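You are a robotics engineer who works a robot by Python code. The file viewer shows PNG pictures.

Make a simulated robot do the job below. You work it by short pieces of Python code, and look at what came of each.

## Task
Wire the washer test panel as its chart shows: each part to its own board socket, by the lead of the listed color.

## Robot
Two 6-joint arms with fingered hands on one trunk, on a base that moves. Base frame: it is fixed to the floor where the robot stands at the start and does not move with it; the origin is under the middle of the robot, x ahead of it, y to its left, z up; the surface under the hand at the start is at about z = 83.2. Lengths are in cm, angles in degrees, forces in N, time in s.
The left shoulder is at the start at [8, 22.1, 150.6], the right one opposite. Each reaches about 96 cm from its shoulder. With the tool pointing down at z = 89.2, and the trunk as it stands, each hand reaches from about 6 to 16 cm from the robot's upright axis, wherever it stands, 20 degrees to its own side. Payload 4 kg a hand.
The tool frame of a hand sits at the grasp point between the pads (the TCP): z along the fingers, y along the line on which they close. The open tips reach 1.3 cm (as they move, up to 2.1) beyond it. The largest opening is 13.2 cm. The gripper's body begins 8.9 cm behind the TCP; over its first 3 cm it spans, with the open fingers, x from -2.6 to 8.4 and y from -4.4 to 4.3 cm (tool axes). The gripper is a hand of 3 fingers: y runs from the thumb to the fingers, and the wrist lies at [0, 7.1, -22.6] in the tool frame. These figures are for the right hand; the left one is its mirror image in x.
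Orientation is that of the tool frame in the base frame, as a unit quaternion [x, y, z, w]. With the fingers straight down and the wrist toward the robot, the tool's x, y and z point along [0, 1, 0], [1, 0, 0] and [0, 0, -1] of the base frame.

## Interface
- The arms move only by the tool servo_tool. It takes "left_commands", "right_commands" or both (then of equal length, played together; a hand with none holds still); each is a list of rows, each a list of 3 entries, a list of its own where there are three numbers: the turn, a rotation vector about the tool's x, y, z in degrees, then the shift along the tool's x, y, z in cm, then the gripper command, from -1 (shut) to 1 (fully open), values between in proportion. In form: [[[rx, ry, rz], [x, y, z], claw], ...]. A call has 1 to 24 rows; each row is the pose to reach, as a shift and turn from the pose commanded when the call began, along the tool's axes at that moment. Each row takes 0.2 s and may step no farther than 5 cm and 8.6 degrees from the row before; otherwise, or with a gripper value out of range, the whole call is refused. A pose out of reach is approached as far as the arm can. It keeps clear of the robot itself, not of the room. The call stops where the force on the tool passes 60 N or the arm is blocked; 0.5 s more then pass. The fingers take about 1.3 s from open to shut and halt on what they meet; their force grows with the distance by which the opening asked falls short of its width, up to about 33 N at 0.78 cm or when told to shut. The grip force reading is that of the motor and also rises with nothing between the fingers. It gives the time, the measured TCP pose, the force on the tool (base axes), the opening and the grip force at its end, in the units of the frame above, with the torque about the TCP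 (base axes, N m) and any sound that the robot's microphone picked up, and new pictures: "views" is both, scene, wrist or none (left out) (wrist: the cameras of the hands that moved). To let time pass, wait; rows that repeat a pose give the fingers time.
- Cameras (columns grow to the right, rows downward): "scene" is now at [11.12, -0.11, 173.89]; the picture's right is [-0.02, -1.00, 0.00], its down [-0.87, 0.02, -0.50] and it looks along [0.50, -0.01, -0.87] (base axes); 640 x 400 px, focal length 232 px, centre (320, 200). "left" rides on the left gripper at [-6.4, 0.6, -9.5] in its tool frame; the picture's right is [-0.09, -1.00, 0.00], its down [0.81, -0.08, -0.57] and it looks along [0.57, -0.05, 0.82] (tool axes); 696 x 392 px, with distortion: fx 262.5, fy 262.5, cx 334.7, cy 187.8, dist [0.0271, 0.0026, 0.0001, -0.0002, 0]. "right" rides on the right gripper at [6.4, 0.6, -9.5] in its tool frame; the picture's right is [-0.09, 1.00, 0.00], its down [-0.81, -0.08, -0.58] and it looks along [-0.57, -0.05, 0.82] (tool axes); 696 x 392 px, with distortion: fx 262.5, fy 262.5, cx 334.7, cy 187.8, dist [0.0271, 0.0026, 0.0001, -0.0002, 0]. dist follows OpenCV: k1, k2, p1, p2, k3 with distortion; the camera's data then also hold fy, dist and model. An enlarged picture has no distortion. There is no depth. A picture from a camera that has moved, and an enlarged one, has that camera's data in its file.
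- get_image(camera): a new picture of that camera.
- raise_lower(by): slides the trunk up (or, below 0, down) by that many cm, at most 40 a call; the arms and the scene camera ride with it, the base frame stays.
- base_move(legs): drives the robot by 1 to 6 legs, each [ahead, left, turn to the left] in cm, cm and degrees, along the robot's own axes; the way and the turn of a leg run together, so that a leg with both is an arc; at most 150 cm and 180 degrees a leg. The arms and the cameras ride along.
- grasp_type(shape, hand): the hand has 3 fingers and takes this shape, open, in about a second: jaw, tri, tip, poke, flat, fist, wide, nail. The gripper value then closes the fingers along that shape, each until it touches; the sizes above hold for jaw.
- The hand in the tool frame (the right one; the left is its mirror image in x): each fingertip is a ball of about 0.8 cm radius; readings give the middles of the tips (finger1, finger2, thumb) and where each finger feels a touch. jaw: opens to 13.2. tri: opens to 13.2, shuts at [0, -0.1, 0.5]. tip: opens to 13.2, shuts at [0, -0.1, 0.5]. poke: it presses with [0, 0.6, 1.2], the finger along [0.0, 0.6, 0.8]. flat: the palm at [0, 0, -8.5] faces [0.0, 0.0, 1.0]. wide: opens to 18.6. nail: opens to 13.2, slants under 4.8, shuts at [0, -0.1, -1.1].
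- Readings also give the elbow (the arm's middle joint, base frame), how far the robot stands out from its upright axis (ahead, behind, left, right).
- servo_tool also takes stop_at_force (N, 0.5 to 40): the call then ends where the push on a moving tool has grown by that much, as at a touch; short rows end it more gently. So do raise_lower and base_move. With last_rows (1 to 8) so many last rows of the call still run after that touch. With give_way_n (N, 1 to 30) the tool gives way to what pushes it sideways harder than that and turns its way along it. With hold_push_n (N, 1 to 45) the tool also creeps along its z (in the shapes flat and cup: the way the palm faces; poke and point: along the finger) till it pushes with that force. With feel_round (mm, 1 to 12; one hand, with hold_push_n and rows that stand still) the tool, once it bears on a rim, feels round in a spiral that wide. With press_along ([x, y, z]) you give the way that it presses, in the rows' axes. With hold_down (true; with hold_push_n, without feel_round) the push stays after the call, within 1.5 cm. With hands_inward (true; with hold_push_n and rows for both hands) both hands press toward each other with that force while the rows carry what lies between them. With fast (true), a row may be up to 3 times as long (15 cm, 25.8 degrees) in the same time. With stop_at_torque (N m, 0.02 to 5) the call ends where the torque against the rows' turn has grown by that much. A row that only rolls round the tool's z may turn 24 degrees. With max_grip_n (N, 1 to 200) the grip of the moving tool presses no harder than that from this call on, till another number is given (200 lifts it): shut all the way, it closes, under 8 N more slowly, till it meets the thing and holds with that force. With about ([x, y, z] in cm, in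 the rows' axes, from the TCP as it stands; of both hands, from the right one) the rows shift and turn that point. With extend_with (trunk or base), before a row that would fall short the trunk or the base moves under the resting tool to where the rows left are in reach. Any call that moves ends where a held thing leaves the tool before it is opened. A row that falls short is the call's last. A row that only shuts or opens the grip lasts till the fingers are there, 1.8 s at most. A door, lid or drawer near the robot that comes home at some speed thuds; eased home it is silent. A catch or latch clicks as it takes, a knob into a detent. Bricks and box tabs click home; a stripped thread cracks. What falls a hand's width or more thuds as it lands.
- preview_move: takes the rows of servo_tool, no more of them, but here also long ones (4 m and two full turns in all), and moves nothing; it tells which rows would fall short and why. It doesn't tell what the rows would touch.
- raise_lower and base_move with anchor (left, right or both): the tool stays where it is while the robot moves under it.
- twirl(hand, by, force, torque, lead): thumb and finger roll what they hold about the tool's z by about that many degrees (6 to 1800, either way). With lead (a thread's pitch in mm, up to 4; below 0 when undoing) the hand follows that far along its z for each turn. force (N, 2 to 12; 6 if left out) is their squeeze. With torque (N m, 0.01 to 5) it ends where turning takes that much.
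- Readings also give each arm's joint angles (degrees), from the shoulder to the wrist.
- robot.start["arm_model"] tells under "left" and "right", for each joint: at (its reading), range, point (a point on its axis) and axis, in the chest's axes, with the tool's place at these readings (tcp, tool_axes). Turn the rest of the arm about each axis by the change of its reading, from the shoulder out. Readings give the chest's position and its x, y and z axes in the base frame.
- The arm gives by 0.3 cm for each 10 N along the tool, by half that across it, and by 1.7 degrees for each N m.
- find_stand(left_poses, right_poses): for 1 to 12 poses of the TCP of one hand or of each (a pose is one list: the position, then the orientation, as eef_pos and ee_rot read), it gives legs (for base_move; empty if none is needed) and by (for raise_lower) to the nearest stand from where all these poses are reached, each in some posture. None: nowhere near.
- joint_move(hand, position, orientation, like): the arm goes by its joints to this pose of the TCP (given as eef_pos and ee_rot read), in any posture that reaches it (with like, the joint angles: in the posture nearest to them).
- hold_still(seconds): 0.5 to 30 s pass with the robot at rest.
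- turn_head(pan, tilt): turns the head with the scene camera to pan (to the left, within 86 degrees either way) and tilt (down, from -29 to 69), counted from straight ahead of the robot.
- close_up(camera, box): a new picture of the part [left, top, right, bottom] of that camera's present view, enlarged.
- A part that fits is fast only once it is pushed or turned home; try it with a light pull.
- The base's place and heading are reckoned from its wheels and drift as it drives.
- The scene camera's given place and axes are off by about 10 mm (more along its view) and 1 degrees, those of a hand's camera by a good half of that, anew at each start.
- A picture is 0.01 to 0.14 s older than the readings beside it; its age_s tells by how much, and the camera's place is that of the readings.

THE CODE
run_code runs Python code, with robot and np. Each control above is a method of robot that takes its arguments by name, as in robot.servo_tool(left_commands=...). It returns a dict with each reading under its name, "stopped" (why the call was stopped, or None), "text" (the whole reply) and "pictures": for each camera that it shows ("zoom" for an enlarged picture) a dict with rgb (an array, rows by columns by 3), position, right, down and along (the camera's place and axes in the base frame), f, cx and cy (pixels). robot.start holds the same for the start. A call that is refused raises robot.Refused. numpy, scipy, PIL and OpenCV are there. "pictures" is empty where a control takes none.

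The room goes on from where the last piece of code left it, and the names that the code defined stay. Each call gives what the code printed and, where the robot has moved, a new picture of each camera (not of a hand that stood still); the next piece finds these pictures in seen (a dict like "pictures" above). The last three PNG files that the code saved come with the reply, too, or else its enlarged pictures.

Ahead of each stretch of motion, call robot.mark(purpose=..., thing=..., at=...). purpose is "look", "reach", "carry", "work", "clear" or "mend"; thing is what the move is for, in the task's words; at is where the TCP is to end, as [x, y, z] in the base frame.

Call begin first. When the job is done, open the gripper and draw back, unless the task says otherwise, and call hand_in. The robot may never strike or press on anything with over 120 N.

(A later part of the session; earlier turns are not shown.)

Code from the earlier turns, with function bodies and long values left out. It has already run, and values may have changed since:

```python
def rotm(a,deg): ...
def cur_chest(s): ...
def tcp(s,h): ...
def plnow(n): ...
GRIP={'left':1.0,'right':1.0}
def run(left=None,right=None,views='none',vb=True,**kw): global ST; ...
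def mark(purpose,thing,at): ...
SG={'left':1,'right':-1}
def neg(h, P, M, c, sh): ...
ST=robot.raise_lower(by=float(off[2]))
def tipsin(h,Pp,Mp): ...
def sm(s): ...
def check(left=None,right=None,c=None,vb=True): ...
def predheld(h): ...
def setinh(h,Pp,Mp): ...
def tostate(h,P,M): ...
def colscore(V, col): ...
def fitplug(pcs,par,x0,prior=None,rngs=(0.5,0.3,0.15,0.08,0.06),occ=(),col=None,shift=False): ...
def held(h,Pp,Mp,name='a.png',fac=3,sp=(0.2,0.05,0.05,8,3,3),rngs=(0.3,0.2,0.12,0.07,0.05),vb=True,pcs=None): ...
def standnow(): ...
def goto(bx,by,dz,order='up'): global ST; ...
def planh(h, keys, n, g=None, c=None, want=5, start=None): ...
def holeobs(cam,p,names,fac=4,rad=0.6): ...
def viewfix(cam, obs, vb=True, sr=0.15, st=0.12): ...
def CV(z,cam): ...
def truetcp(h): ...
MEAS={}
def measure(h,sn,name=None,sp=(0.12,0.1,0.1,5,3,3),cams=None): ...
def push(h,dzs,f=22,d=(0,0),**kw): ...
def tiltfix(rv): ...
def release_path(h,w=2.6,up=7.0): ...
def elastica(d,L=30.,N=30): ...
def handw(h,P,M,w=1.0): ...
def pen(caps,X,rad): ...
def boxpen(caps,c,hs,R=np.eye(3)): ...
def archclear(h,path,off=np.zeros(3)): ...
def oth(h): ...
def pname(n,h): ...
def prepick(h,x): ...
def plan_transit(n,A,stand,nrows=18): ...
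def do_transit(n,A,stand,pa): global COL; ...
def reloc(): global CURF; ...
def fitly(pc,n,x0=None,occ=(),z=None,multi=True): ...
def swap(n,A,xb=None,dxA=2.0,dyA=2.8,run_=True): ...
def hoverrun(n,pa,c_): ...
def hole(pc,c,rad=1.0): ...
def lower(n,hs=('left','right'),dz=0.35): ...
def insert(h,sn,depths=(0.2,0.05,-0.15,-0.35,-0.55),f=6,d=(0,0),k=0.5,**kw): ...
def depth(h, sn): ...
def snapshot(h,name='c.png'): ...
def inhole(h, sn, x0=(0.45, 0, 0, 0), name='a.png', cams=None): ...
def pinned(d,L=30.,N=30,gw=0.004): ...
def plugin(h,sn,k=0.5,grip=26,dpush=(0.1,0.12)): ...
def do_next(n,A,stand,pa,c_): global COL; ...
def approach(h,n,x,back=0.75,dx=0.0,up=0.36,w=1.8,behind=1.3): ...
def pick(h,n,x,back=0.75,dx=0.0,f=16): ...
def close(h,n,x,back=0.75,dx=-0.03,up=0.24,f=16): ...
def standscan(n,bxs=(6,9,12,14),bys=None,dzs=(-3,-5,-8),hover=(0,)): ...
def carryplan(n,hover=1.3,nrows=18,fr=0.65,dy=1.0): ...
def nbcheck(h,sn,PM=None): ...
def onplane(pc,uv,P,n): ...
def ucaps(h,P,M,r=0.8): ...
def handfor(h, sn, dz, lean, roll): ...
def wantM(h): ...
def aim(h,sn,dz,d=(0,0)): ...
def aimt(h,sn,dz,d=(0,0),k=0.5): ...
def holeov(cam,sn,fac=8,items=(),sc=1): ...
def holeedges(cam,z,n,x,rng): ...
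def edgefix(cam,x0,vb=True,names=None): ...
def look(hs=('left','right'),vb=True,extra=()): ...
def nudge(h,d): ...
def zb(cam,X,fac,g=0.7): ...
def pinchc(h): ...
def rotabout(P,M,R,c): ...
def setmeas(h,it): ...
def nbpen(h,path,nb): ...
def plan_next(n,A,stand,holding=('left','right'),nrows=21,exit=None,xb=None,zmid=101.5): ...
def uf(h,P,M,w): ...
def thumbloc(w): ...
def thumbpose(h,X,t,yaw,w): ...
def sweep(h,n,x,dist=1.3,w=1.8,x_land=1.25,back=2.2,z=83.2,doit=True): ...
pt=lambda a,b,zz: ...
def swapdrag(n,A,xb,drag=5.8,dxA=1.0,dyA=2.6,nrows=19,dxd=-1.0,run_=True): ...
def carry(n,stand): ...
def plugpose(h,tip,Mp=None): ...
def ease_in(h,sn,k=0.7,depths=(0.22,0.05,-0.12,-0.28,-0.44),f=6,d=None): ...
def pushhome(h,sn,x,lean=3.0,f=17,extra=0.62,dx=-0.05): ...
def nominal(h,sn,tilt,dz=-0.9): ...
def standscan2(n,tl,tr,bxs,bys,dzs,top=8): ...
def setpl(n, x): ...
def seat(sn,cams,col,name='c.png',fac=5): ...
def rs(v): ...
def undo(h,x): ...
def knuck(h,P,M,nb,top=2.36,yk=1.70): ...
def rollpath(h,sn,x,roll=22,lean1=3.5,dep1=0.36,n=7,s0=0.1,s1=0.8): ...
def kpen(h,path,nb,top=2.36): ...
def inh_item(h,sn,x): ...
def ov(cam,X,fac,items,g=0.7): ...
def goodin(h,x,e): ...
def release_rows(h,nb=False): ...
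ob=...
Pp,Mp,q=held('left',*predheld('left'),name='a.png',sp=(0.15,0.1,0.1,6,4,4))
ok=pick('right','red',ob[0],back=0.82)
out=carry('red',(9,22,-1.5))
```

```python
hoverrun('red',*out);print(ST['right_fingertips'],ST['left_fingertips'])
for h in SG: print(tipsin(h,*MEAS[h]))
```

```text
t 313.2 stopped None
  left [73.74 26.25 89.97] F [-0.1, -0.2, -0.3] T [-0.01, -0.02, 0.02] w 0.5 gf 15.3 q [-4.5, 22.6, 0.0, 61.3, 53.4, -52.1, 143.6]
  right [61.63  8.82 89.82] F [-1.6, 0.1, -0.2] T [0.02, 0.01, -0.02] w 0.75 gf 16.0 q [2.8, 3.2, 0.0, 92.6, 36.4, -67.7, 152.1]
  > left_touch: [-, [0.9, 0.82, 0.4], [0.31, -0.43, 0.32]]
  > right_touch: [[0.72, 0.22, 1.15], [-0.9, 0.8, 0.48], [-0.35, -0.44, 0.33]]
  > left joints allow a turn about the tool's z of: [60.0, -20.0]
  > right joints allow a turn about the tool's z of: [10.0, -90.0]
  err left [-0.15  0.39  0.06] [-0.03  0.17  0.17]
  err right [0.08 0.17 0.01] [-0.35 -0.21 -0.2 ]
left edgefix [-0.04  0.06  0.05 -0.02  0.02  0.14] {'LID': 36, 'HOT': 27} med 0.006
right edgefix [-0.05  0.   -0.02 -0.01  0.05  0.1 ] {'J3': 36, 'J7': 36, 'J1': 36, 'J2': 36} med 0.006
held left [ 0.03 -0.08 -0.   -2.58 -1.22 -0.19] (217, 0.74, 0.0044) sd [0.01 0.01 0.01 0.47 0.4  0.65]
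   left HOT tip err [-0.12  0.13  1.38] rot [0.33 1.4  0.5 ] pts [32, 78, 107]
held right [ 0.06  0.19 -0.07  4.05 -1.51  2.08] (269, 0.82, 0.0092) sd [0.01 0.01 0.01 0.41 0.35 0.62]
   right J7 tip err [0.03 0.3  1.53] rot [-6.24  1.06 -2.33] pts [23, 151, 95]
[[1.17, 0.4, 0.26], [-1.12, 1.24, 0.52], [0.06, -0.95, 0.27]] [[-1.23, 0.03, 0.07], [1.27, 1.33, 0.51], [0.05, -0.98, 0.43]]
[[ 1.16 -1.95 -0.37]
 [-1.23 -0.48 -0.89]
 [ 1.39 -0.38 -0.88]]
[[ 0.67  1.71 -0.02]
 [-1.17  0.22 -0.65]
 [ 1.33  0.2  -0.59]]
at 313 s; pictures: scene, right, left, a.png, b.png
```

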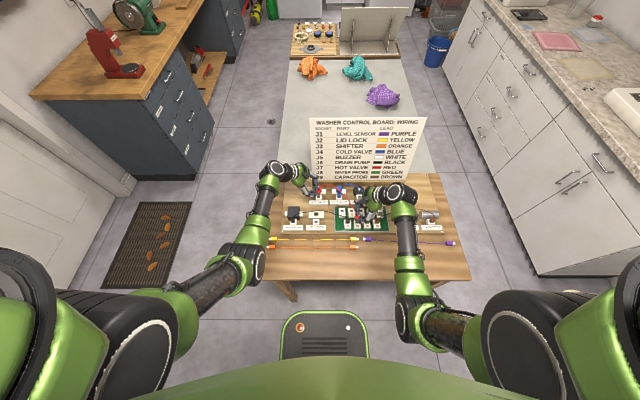

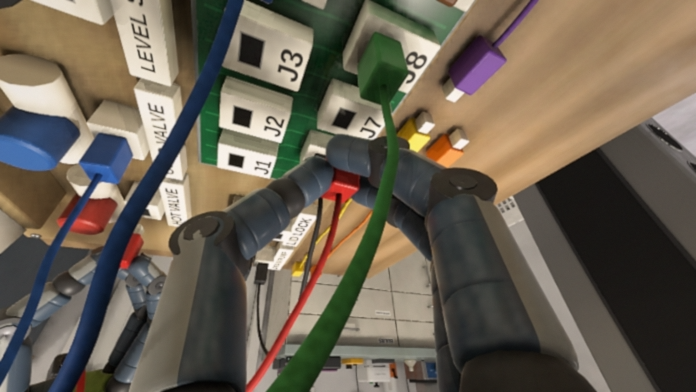

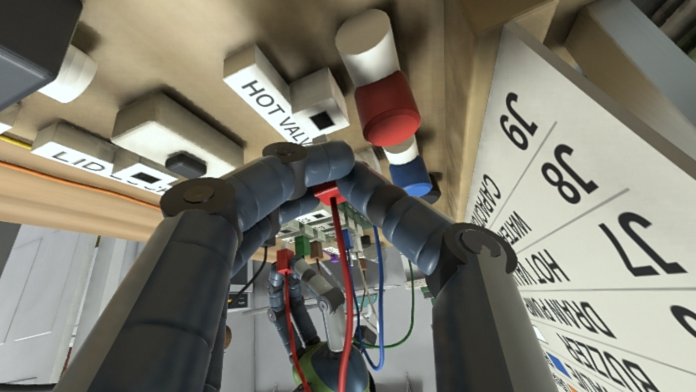

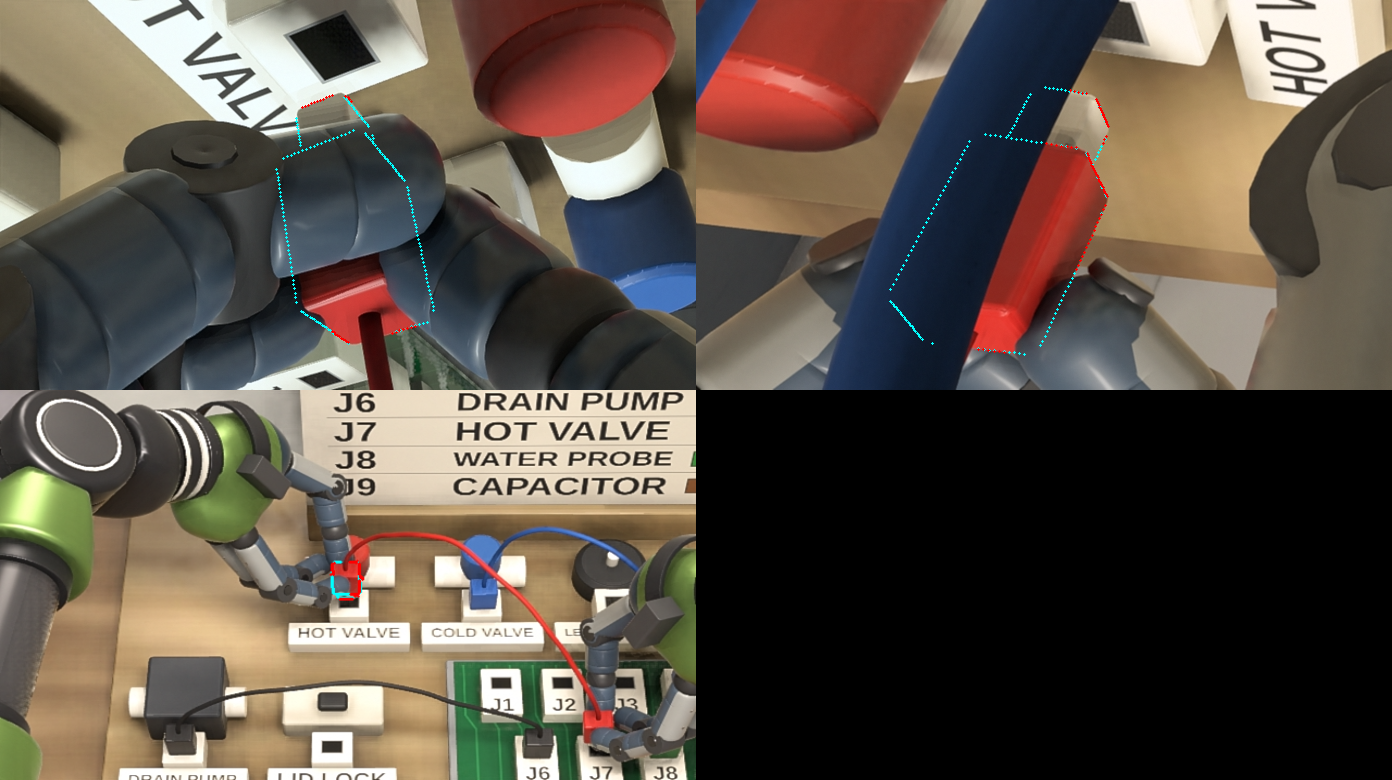

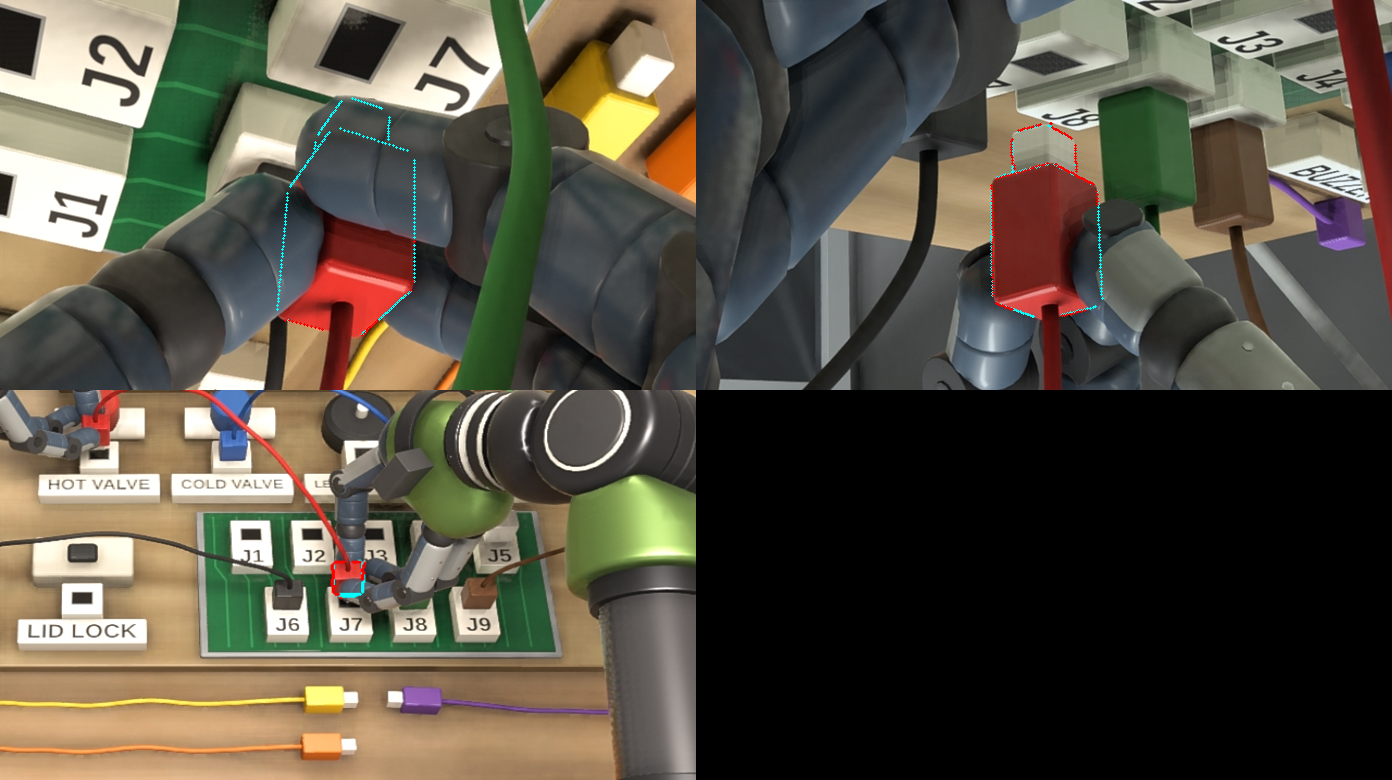

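```python
for dz,le,ro in((0.35,10,0),(-0.2,10,0),(-0.2,12,0),(-0.36,3.5,22),(-0.9,2,22),(-0.9,2,25),(-0.9,2,28)):
    P,M=handfor('right','J7',dz,le,ro);m,q=neg('right',P,M,cur_chest(ST),1)
    print(dz,le,ro,knuck('right',P,M,'J8',2.38,2.15),knuck('right',P,M,'J8',2.38,1.7),round(m,1),tostate('right',P,M).round(1))
lower('red')
```

```text
0.35 10 0 0.58 0.67 22.0 [ 61.2   9.5  88.6 -14.6   4.    2.9]
-0.2 10 0 0.12 0.24 22.5 [ 61.2   9.5  88.  -14.6   4.    2.9]
-0.2 12 0 0.25 0.38 21.3 [ 61.2   9.6  88.  -12.6   3.9   3.1]
-0.36 3.5 22 0.72 0.72 14.3 [61.2  9.2 87.9  0.9  3.1  3.9]
-0.9 2 22 0.09 0.12 15.5 [61.2  9.1 87.3 -0.6  3.2  3.8]
-0.9 2 25 0.26 0.28 13.8 [61.2  9.1 87.3  2.4  3.   4. ]
-0.9 2 28 0.43 0.43 12.2 [61.2  9.1 87.3  5.4  2.8  4.1]
(17.7, 14.6, np.True_)
t 314.7 stopped None
  left [73.88 25.92 88.87] F [-0.3, 0.8, 0.6] T [0.03, 0.0, 0.0] w 0.5 gf 15.6 q [-5.8, 22.3, 0.0, 60.9, 51.8, -50.1, 142.3]
  right [61.64  9.03 88.64] F [0.4, 0.7, -1.3] T [0.02, -0.01, -0.01] w 0.76 gf 15.6 q [1.0, 3.4, 0.0, 91.3, 33.6, -66.6, 150.3]
  > left_touch: [-, [0.92, 0.76, 0.41], [0.34, -0.37, 0.47]]
  > right_touch: [[0.74, 0.25, 1.2], [-0.87, 0.84, 0.46], [-0.27, -0.35, 0.29]]
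  > left joints allow a turn about the tool's z of: [60.0, -20.0]
  > right joints allow a turn about the tool's z of: [10.0, -90.0]
  err left [-0.03  0.06 -0.16] [-0.24  0.01 -0.07]
  err right [ 0.1   0.2  -0.17] [ 0.33  0.29 -0.23]
left edgefix [-0.05  0.04 -0.05  0.08  0.09  0.14] {'LID': 35, 'HOT': 12, 'J1': 36} med 0.004
right edgefix [-0.02 -0.04 -0.05  0.01  0.    0.12] {'J3': 36, 'J7': 17, 'J1': 36, 'J2': 36} med 0.006
held left [ 0.01 -0.03 -0.01 -0.09 -0.15  0.5 ] (207, 0.83, 0.0045) sd [0.01 0.01 0.01 0.43 0.36 0.5 ]
   left HOT tip err [-0.08 -0.06  0.34] rot [ 2.68  0.06 -0.61] pts [27, 76, 104]
held right [ 0.02 -0.03 -0.    0.02 -0.93 -0.77] (278, 0.82, 0.0065) sd [0.01 0.01 0.01 0.4  0.37 0.51]
   right J7 tip err [-0.01  0.19  0.29] rot [-9.84  1.21  0.54] pts [24, 149, 105]
at 315 s; pictures: scene, right, left, a.png, b.png
```

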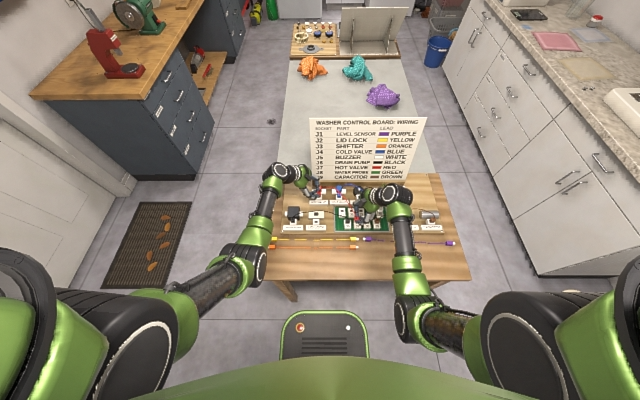

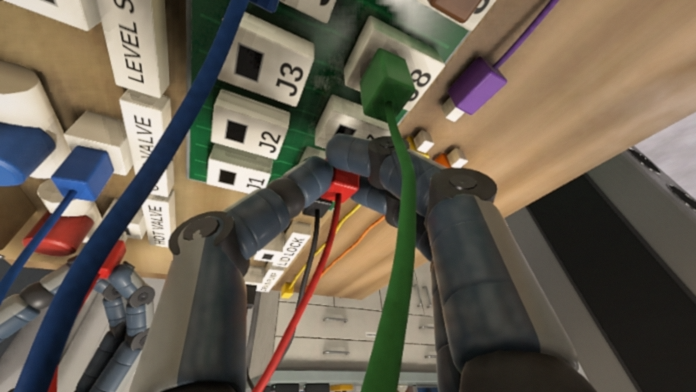

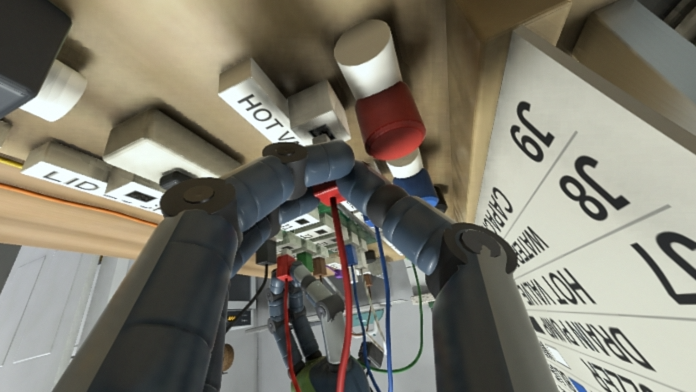

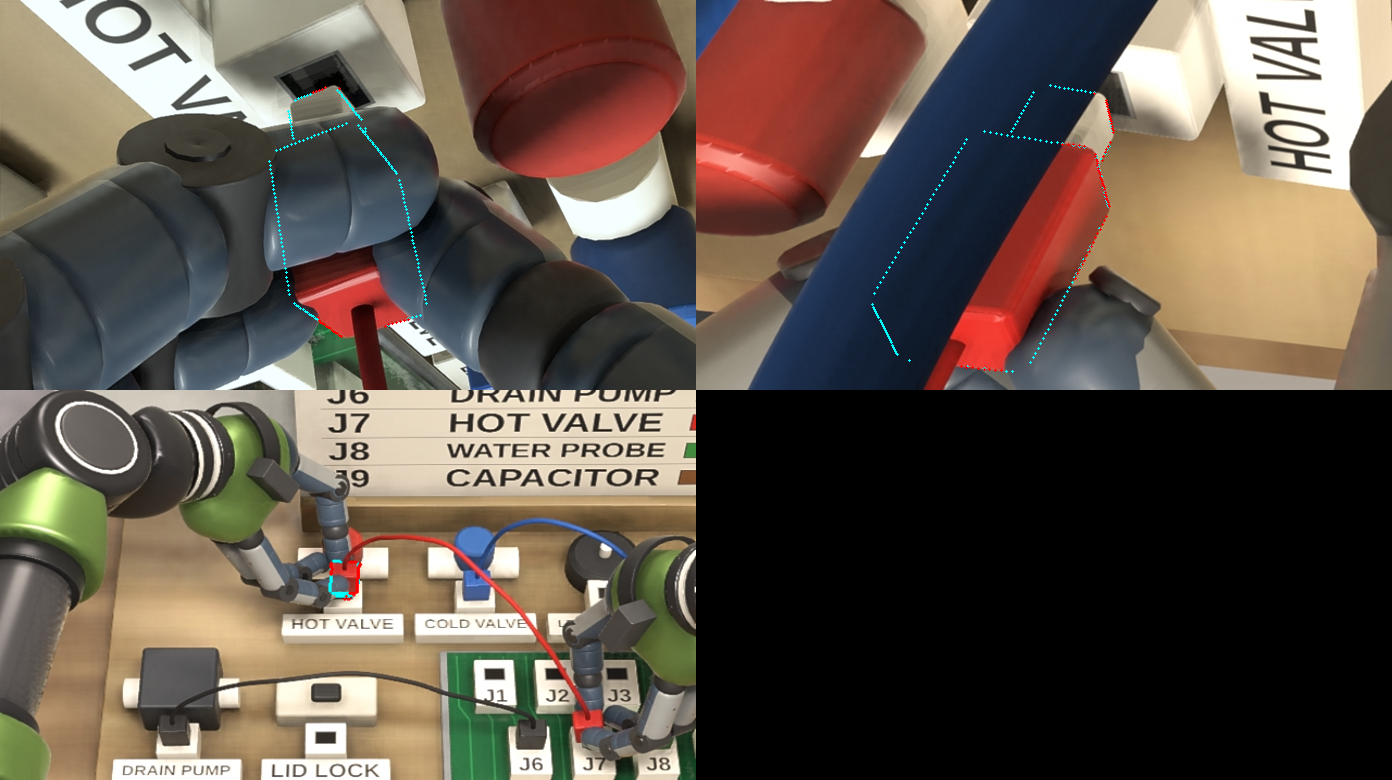

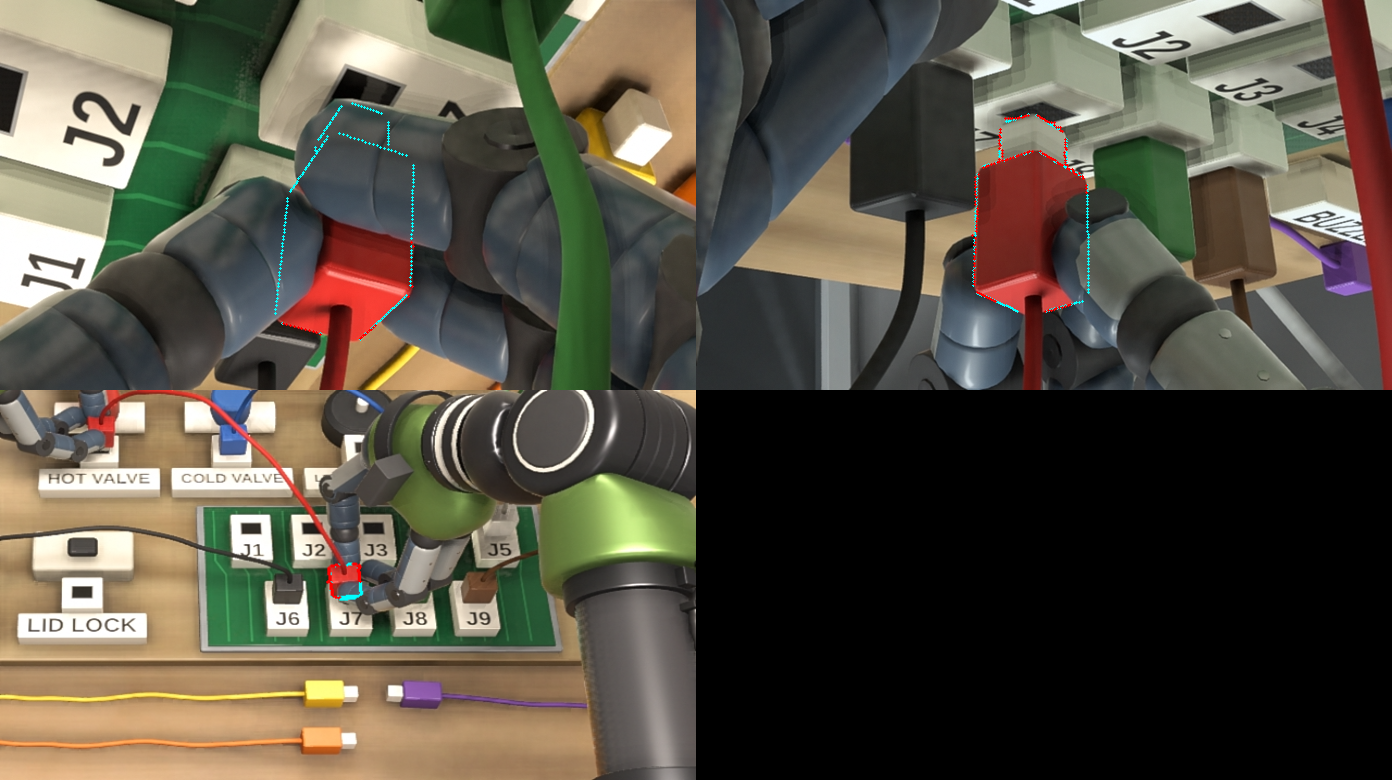

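```python
LEANX={'left':4,'right':8.5}
x,it,e=ease_in('right','J7',k=1.0,depths=(0.2,0.05,-0.12,-0.26,-0.38),f=5,d=(0,0))
h='right';setmeas(h,it)
def kpen(h,path,nb,top=2.38,yk=1.7):
    Pt,Mt=truetcp(h);P0,M0=tcp(ST,h);return [knuck(h,P+Pt-P0,M,nb,top,yk) for P,M,g in path]
path=rollpath(h,'J7',x,roll=23,lean1=1.0,dep1=0.42);P,M,_=path[-1]
print(kpen(h,path,'J8',yk=2.1),'home',kpen(h,[(P+[0,0,-z],M,0) for z in(0.55,0.75)],'J8',yk=1.9),check(right=path,vb=False))
```

```text
t 316.1 stopped None
  right [61.6   8.68 88.1 ] F [0.9, 0.2, 3.0] T [0.01, -0.02, -0.05] w 0.76 gf 16.3 q [2.2, 2.7, 0.0, 90.8, 36.0, -65.3, 147.8]
  > left_touch: [-, [0.97, 0.81, 0.47], [0.19, -0.41, 0.43]]
  > right_touch: [[0.73, 0.07, 1.22], [-0.87, 0.76, 0.36], [-0.32, -0.47, 0.31]]
  > right joints allow a turn about the tool's z of: [10.0, -90.0]
  err right [ 0.09  0.06 -0.06] [-0.05 -0.07  0.49]
  by hand: tip [-0.01 -0.05 -0.21] rot [-8.57  0.24  0.42]
inhole J7 [ 0.19 -7.91 -0.6  -0.55  0.02  0.  ] (261, 0.73, 0.0088)
[[ 0.84  1.73 -0.02]
 [-1.1   0.15 -0.56]
 [ 1.4   0.18 -0.48]]
[0.08, 0.12, 0.18, 0.24, 0.3, 0.41, 0.59] home [0.03, -0.14] (15.7, 13.8, np.True_)
at 316 s; pictures: scene, right, b.png
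```

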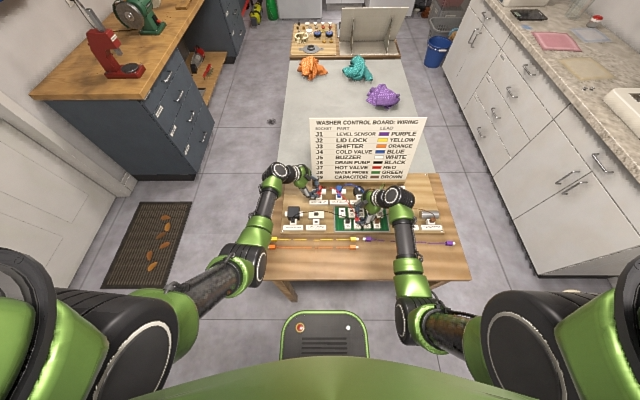

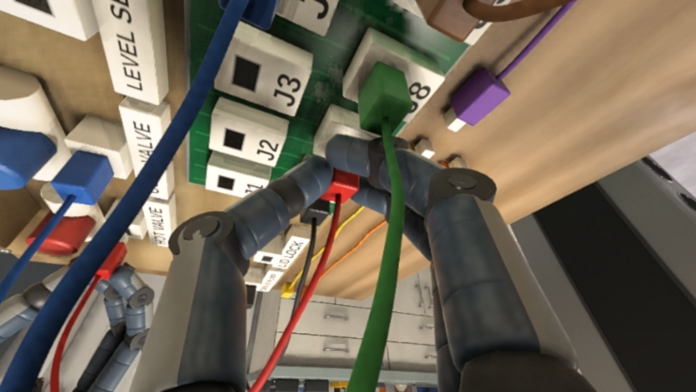

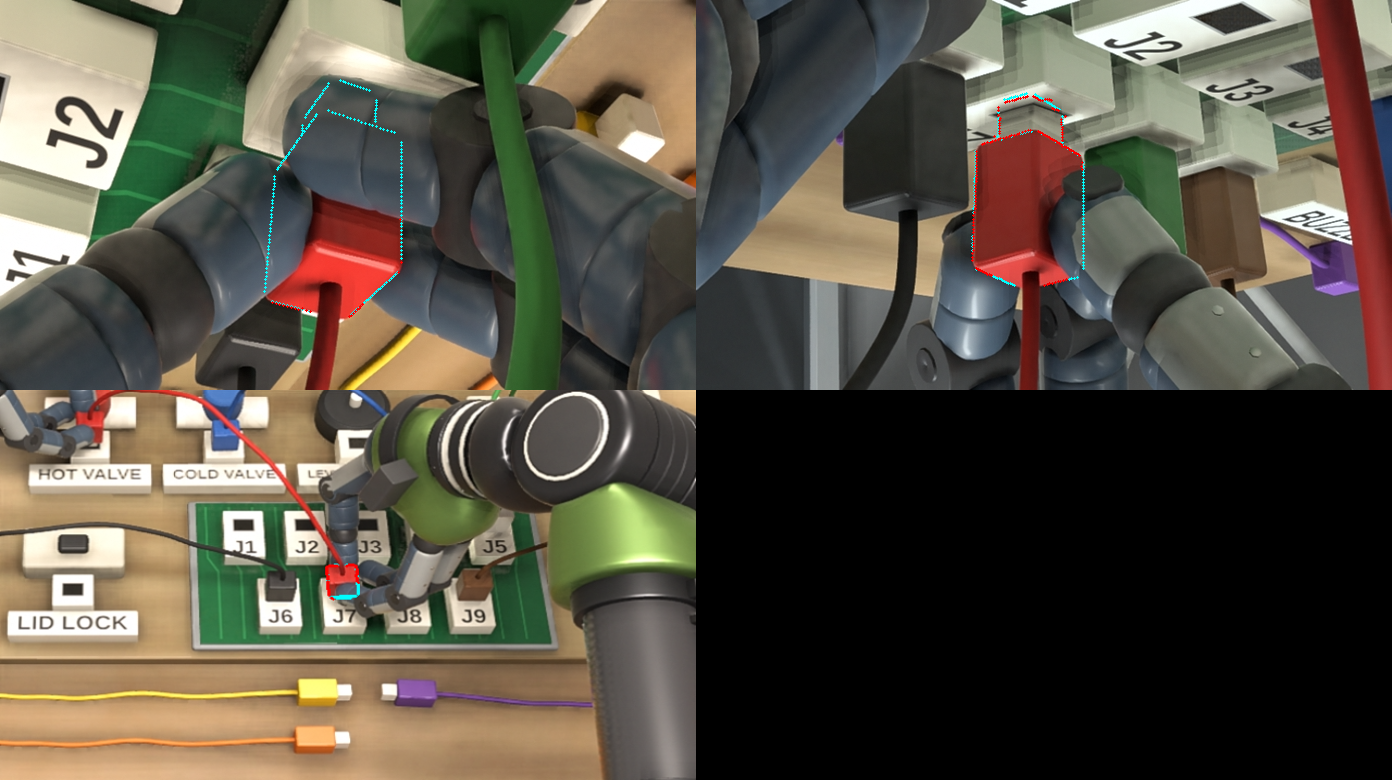

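```python
path=rollpath(h,'J7',x,roll=26,lean1=-0.3,dep1=0.5,n=8,s0=0.1,s1=1.0)
print(kpen(h,path,'J8',yk=2.1),check(right=path,vb=False))
mark('work','red lead',path[-1][0]);r=run(right=path,stop_at_force=10)
look(vb=False);x,it=inhole(h,'J7',(0.3,-3.5,0,0));print(tipsin(h,*it[:2]))
P,M=tcp(ST,h);print('home',kpen(h,[(P+[0,0,-z],M,0) for z in(0,0.9-x[0],1.05-x[0])],'J8',yk=1.8))
```

```text
[0.1, 0.16, 0.23, 0.3, 0.38, 0.46, 0.53, 0.6] (14.9, 13.7, np.True_)
t 318.2 stopped None
  right [61.65  8.63 88.11] F [1.0, 4.1, 3.3] T [0.09, 0.0, -0.02] w 0.71 gf 16.5 q [-7.2, 3.6, 0.0, 92.9, 13.9, -66.1, 157.5]
  > left_touch: [-, [0.92, 0.79, 0.4], [0.3, -0.42, 0.43]]
  > right_touch: [-, [-0.93, 0.81, 0.43], [-0.31, -0.5, 0.29]]
  > right joints allow a turn about the tool's z of: [10.0, -90.0]
  err right [0.03 0.28 0.1 ] [ 0.63 -0.1  -0.18]
inhole J7 [ 0.31 -6.72  0.49 -0.09  0.02 -0.06] (271, 0.67, 0.0146)
[[ 0.95  1.81 -0.67]
 [-1.15  0.22 -0.62]
 [ 1.35  0.27 -0.57]]
home [0.67, 0.13, 0.01]
at 318 s; pictures: scene, right, a.png
```

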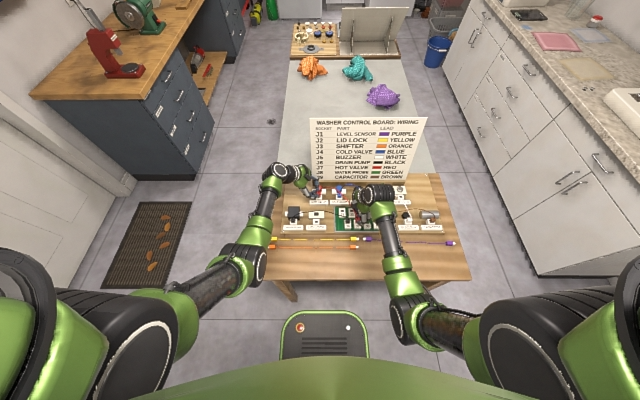

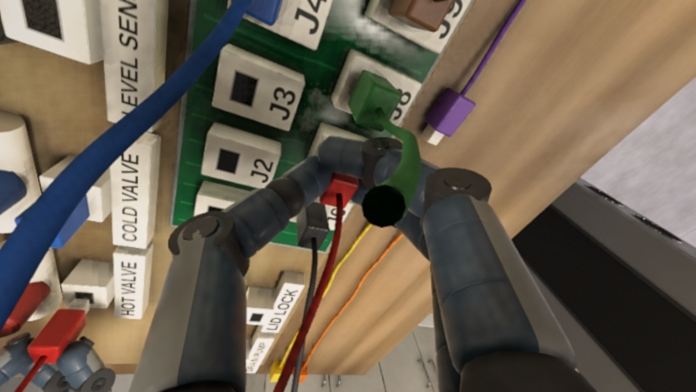

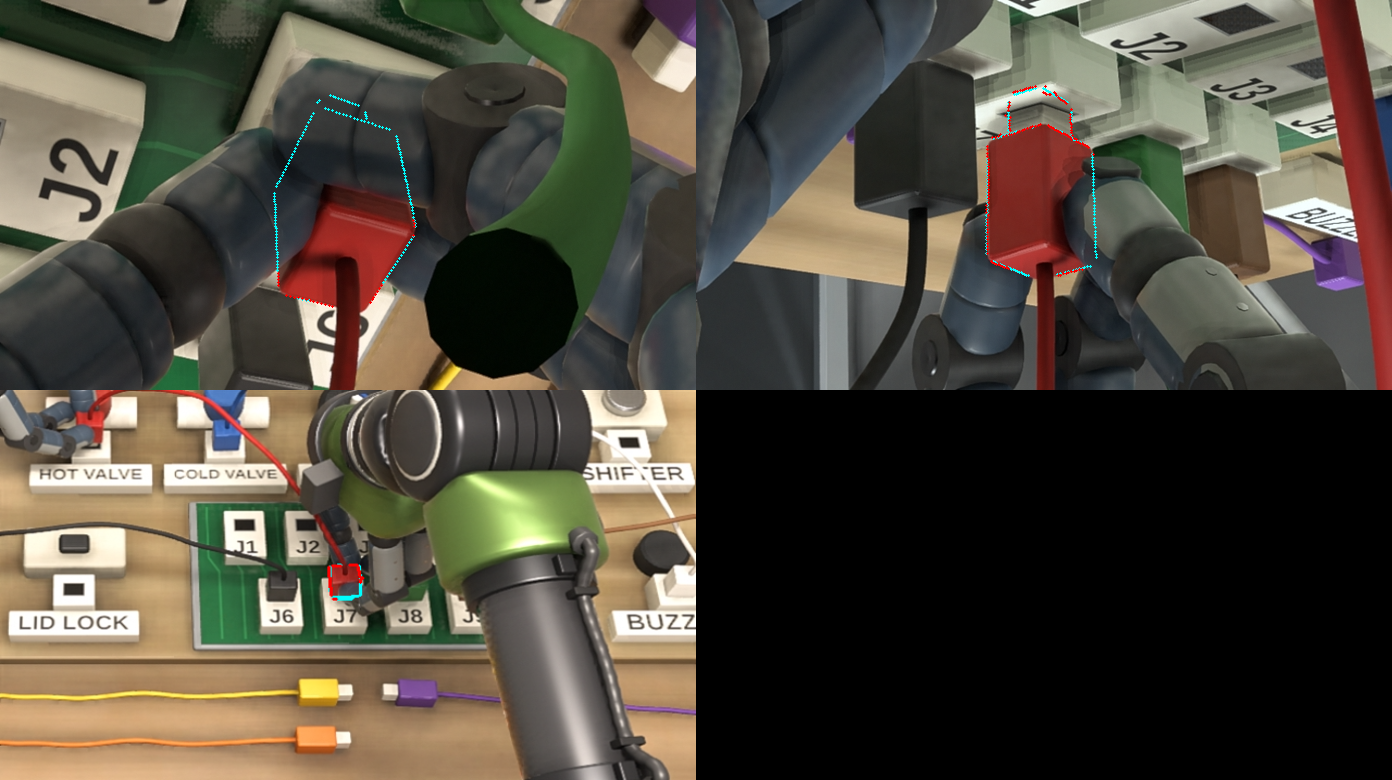

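```python
h='right';P,M=tcp(ST,h);c=pinchc(h)
path=[]
for d,a in(([0.0,-0.05,0.0],0.8),([0.01,-0.08,-0.08],1.5),([0.01,-0.08,-0.2],1.5)):
    P1,M1=rotabout(P,M,rotm([1,0,0],a),c);path.append((P1+d,M1,GRIP[h]))
mark('work','red lead',path[-1][0]);r=run(right=path,stop_at_force=8,max_grip_n=26);look(vb=False);x,it=inhole(h,'J7',(0.33,-3.5,0,0));print(tipsin(h,*it[:2]))
P,M=tcp(ST,h);print('home',kpen(h,[(P+[0,0,-z],M,0) for z in(0,0.9-x[0],1.05-x[0])],'J8',yk=1.7))
if goodin(h,x,None) and abs(x[1])<5: print(pushhome(h,'J7',x,f=25,extra=0.66)[0])
```

```text
t 319.2 stopped None
  right [61.54  8.55 88.02] F [0.1, 3.6, 8.0] T [0.12, 0.05, 0.02] w 0.73 gf 26.1 q [-6.5, 3.6, 0.0, 92.5, 15.6, -65.7, 156.6]
  > left_touch: [-, [0.94, 0.85, 0.38], [0.25, -0.43, 0.36]]
  > right_touch: [-, [-0.83, 0.76, 0.45], [-0.21, -0.44, 0.25]]
  > right joints allow a turn about the tool's z of: [10.0, -90.0]
  err right [-0.07  0.11 -0.03] [-0.23 -0.04  0.03]
inhole J7 [ 0.3  -5.2   0.35  0.26  0.01 -0.06] (258, 0.71, 0.0118)
[[ 1.35  1.46 -0.79]
 [-1.14  0.03 -0.69]
 [ 1.28  0.09 -0.66]]
home [0.51, -0.0, -0.08]
at 319 s; pictures: scene, a.png
```

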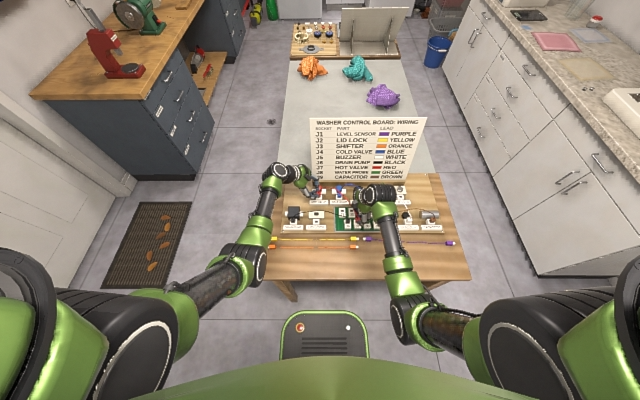

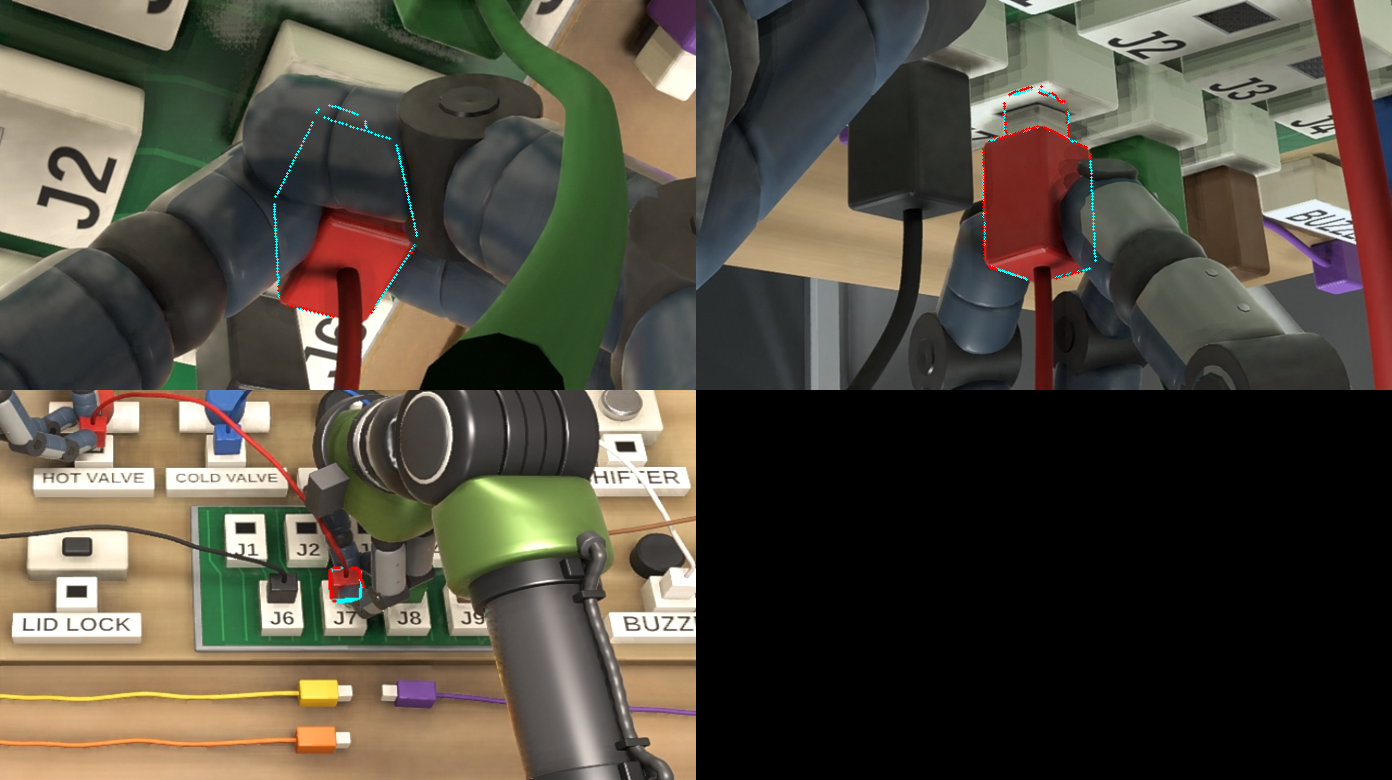

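```python
h='right';P,M=tcp(ST,h)
path=[(P+[-0.04*min(1,z*2),dy,-z],M,GRIP[h]) for dy,z in((0.07,0.0),(0.12,0.12),(0.12,0.32),(0.07,0.55),(0.02,0.76),(0,0.92),(0,1.03))]
mark('work','red lead',path[-1][0]);r=run(right=path,stop_at_force=20,max_grip_n=28);ok='snap' in r['text']
look(vb=False);x,it=inhole(h,'J7',(0.9 if ok else 0.4,-2,0,0));print(tipsin(h,*it[:2]))
```

```text
t 320.9 stopped None
  right [61.72  8.42 87.34] F [-1.8, 0.8, 15.3] T [0.15, 0.1, -0.01] w 0.85 gf 28.1 q [-6.3, 3.7, 0.0, 91.1, 15.8, -64.6, 156.1]
  > left_touch: [-, [0.9, 0.91, 0.39], [0.23, -0.44, 0.43]]
  > right_touch: [-, [-0.93, 0.88, 0.35], [-0.08, -0.48, 0.2]]
  > right joints allow a turn about the tool's z of: [10.0, -100.0]
  > heard: snap
  err right [ 0.17 -0.22  0.18] [ 0.03  0.08 -0.07]
inhole J7 [ 0.9  -1.84 -0.58 -0.77  0.02 -0.03] (255, 0.84, 0.0086)
[[ 1.48  1.33 -0.59]
 [-1.19 -0.08 -0.41]
 [ 1.38 -0.03 -0.38]]
at 321 s; pictures: scene, right, a.png
```

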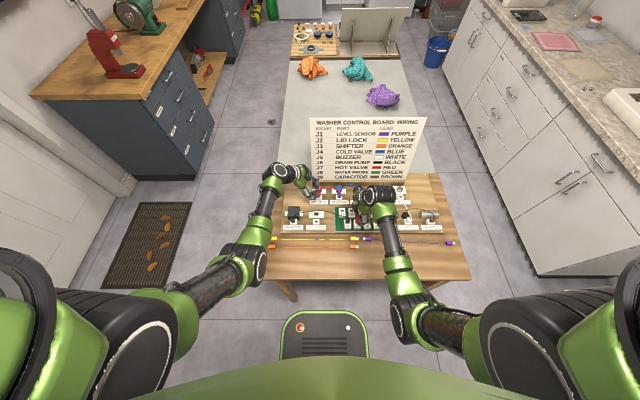

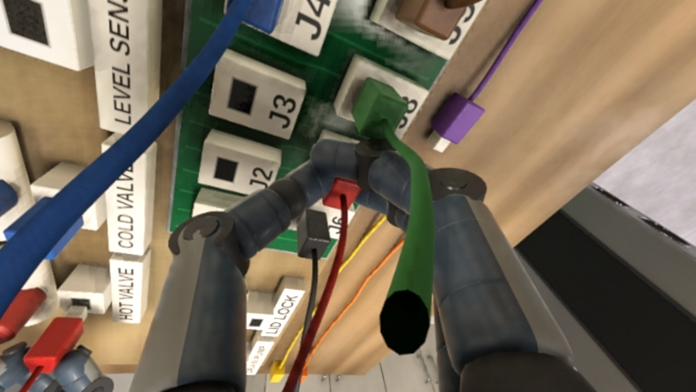

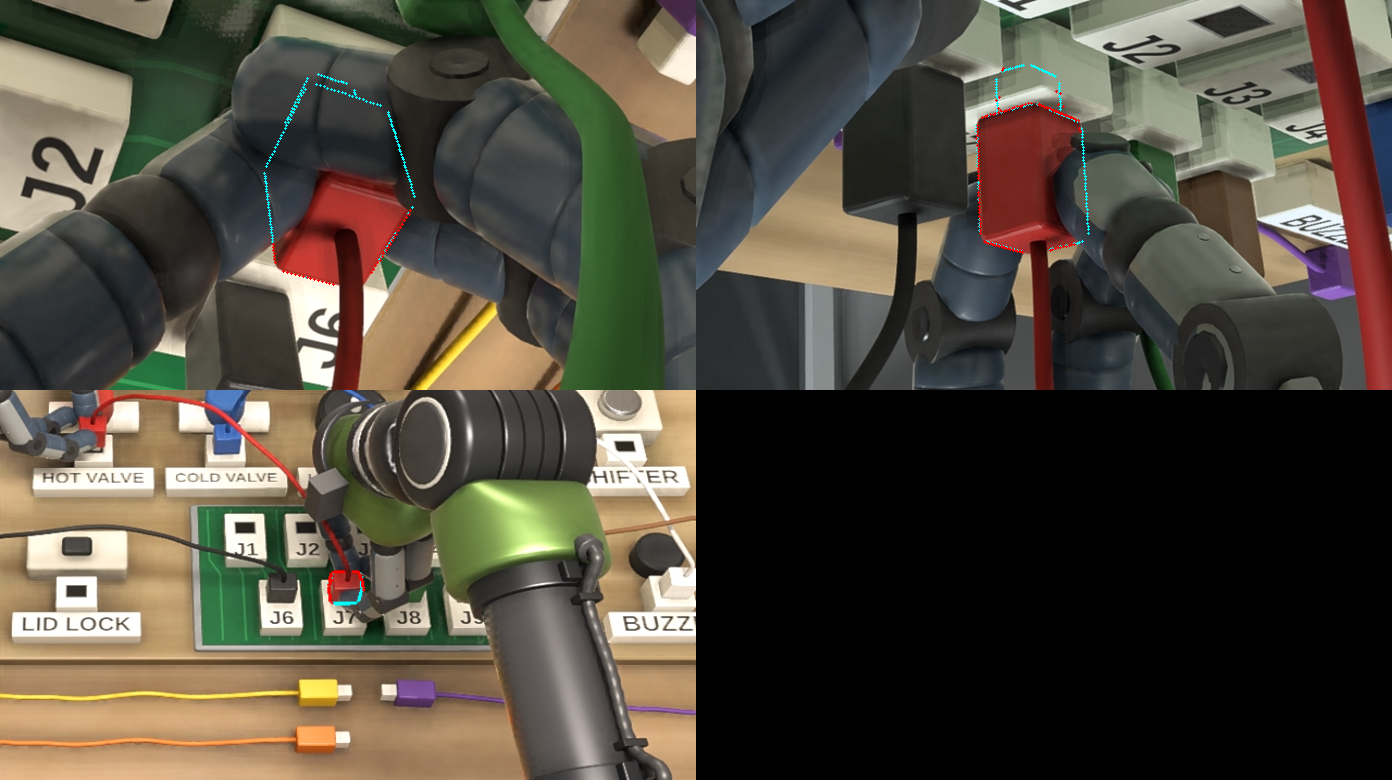

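```python
look();e,rv,q=measure('left','HOT',sp=(0.08,0.08,0.08,2.5,1.5,1.5),name='c.png')
if q[1]>0.65:
    x,it,e=ease_in('left','HOT',k=0.8,depths=(0.2,0.05,-0.12,-0.28,-0.46),d=(0,0.03))
    if goodin('left',x,e) and x[1]>1.5: print(pushhome('left','HOT',x,lean=4,f=25,extra=0.6)[0])
```

```text
left edgefix [-0.09  0.09  0.06  0.07 -0.01  0.15] {'LID': 31, 'HOT': 11, 'J1': 36} med 0.004
right edgefix [ 0.01 -0.06 -0.01  0.16 -0.02 -0.06] {'LID': 34, 'J3': 36, 'LEVEL': 24, 'J2': 36} med 0.006
held left [-0.02 -0.02  0.01 -0.31  0.39  0.03] (289, 0.86, 0.006) sd [0.01 0.01 0.01 0.41 0.29 0.42]
   left HOT tip err [-0.15  0.12  0.39] rot [ 2.36 -0.36 -0.67] pts [35, 148, 106]
t 322.4 stopped None
  left [73.95 25.91 88.3 ] F [-1.5, 0.2, 3.6] T [-0.03, 0.03, -0.03] w 0.5 gf 16.4 q [-6.2, 23.4, 0.0, 58.6, 50.3, -48.9, 142.9]
  > left_touch: [-, [0.9, 0.95, 0.51], [0.15, -0.38, 0.44]]
  > right_touch: [-, [-0.91, 0.87, 0.39], [-0.09, -0.36, 0.19]]
  > left joints allow a turn about the tool's z of: [60.0, -10.0]
  err left [0.12 0.03 0.06] [-0.14  0.26  0.02]
  by hand: tip [ 0.08  0.06 -0.26] rot [ 3.73  0.12 -0.1 ]
inhole HOT [ 0.23  2.17  1.49 -0.14 -0.01 -0.01] (270, 0.74, 0.0054)
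[[ 1.12 -1.98 -0.33]
 [-1.26 -0.46 -0.75]
 [ 1.29 -0.53 -0.93]]
  push d [-0.11 -0.02] 1.2
t 324.5 stopped None
  left [73.92 25.85 87.54] F [-4.9, 0.4, 14.9] T [-0.13, 0.02, -0.05] w 0.58 gf 27.8 q [-6.1, 23.8, 0.0, 56.4, 52.1, -47.8, 140.5]
  > left_touch: [-, [0.85, 1.09, 0.48], [0.02, -0.56, 0.2]]
  > right_touch: [-, [-0.96, 0.91, 0.33], [-0.18, -0.4, 0.19]]
  > left joints allow a turn about the tool's z of: [50.0, -20.0]
  > heard: snap
  err left [ 0.08 -0.05  0.4 ] [-0.29 -0.26 -0.03]
inhole HOT [ 0.88 -0.51 -2.69  2.4  -0.03  0.01] (234, 0.73, 0.0101)
[[ 1.62 -1.7  -0.39]
 [-1.09 -0.43 -0.63]
 [ 1.39 -0.57 -0.75]]
True
at 325 s; pictures: scene, left, c.png, a.png
```

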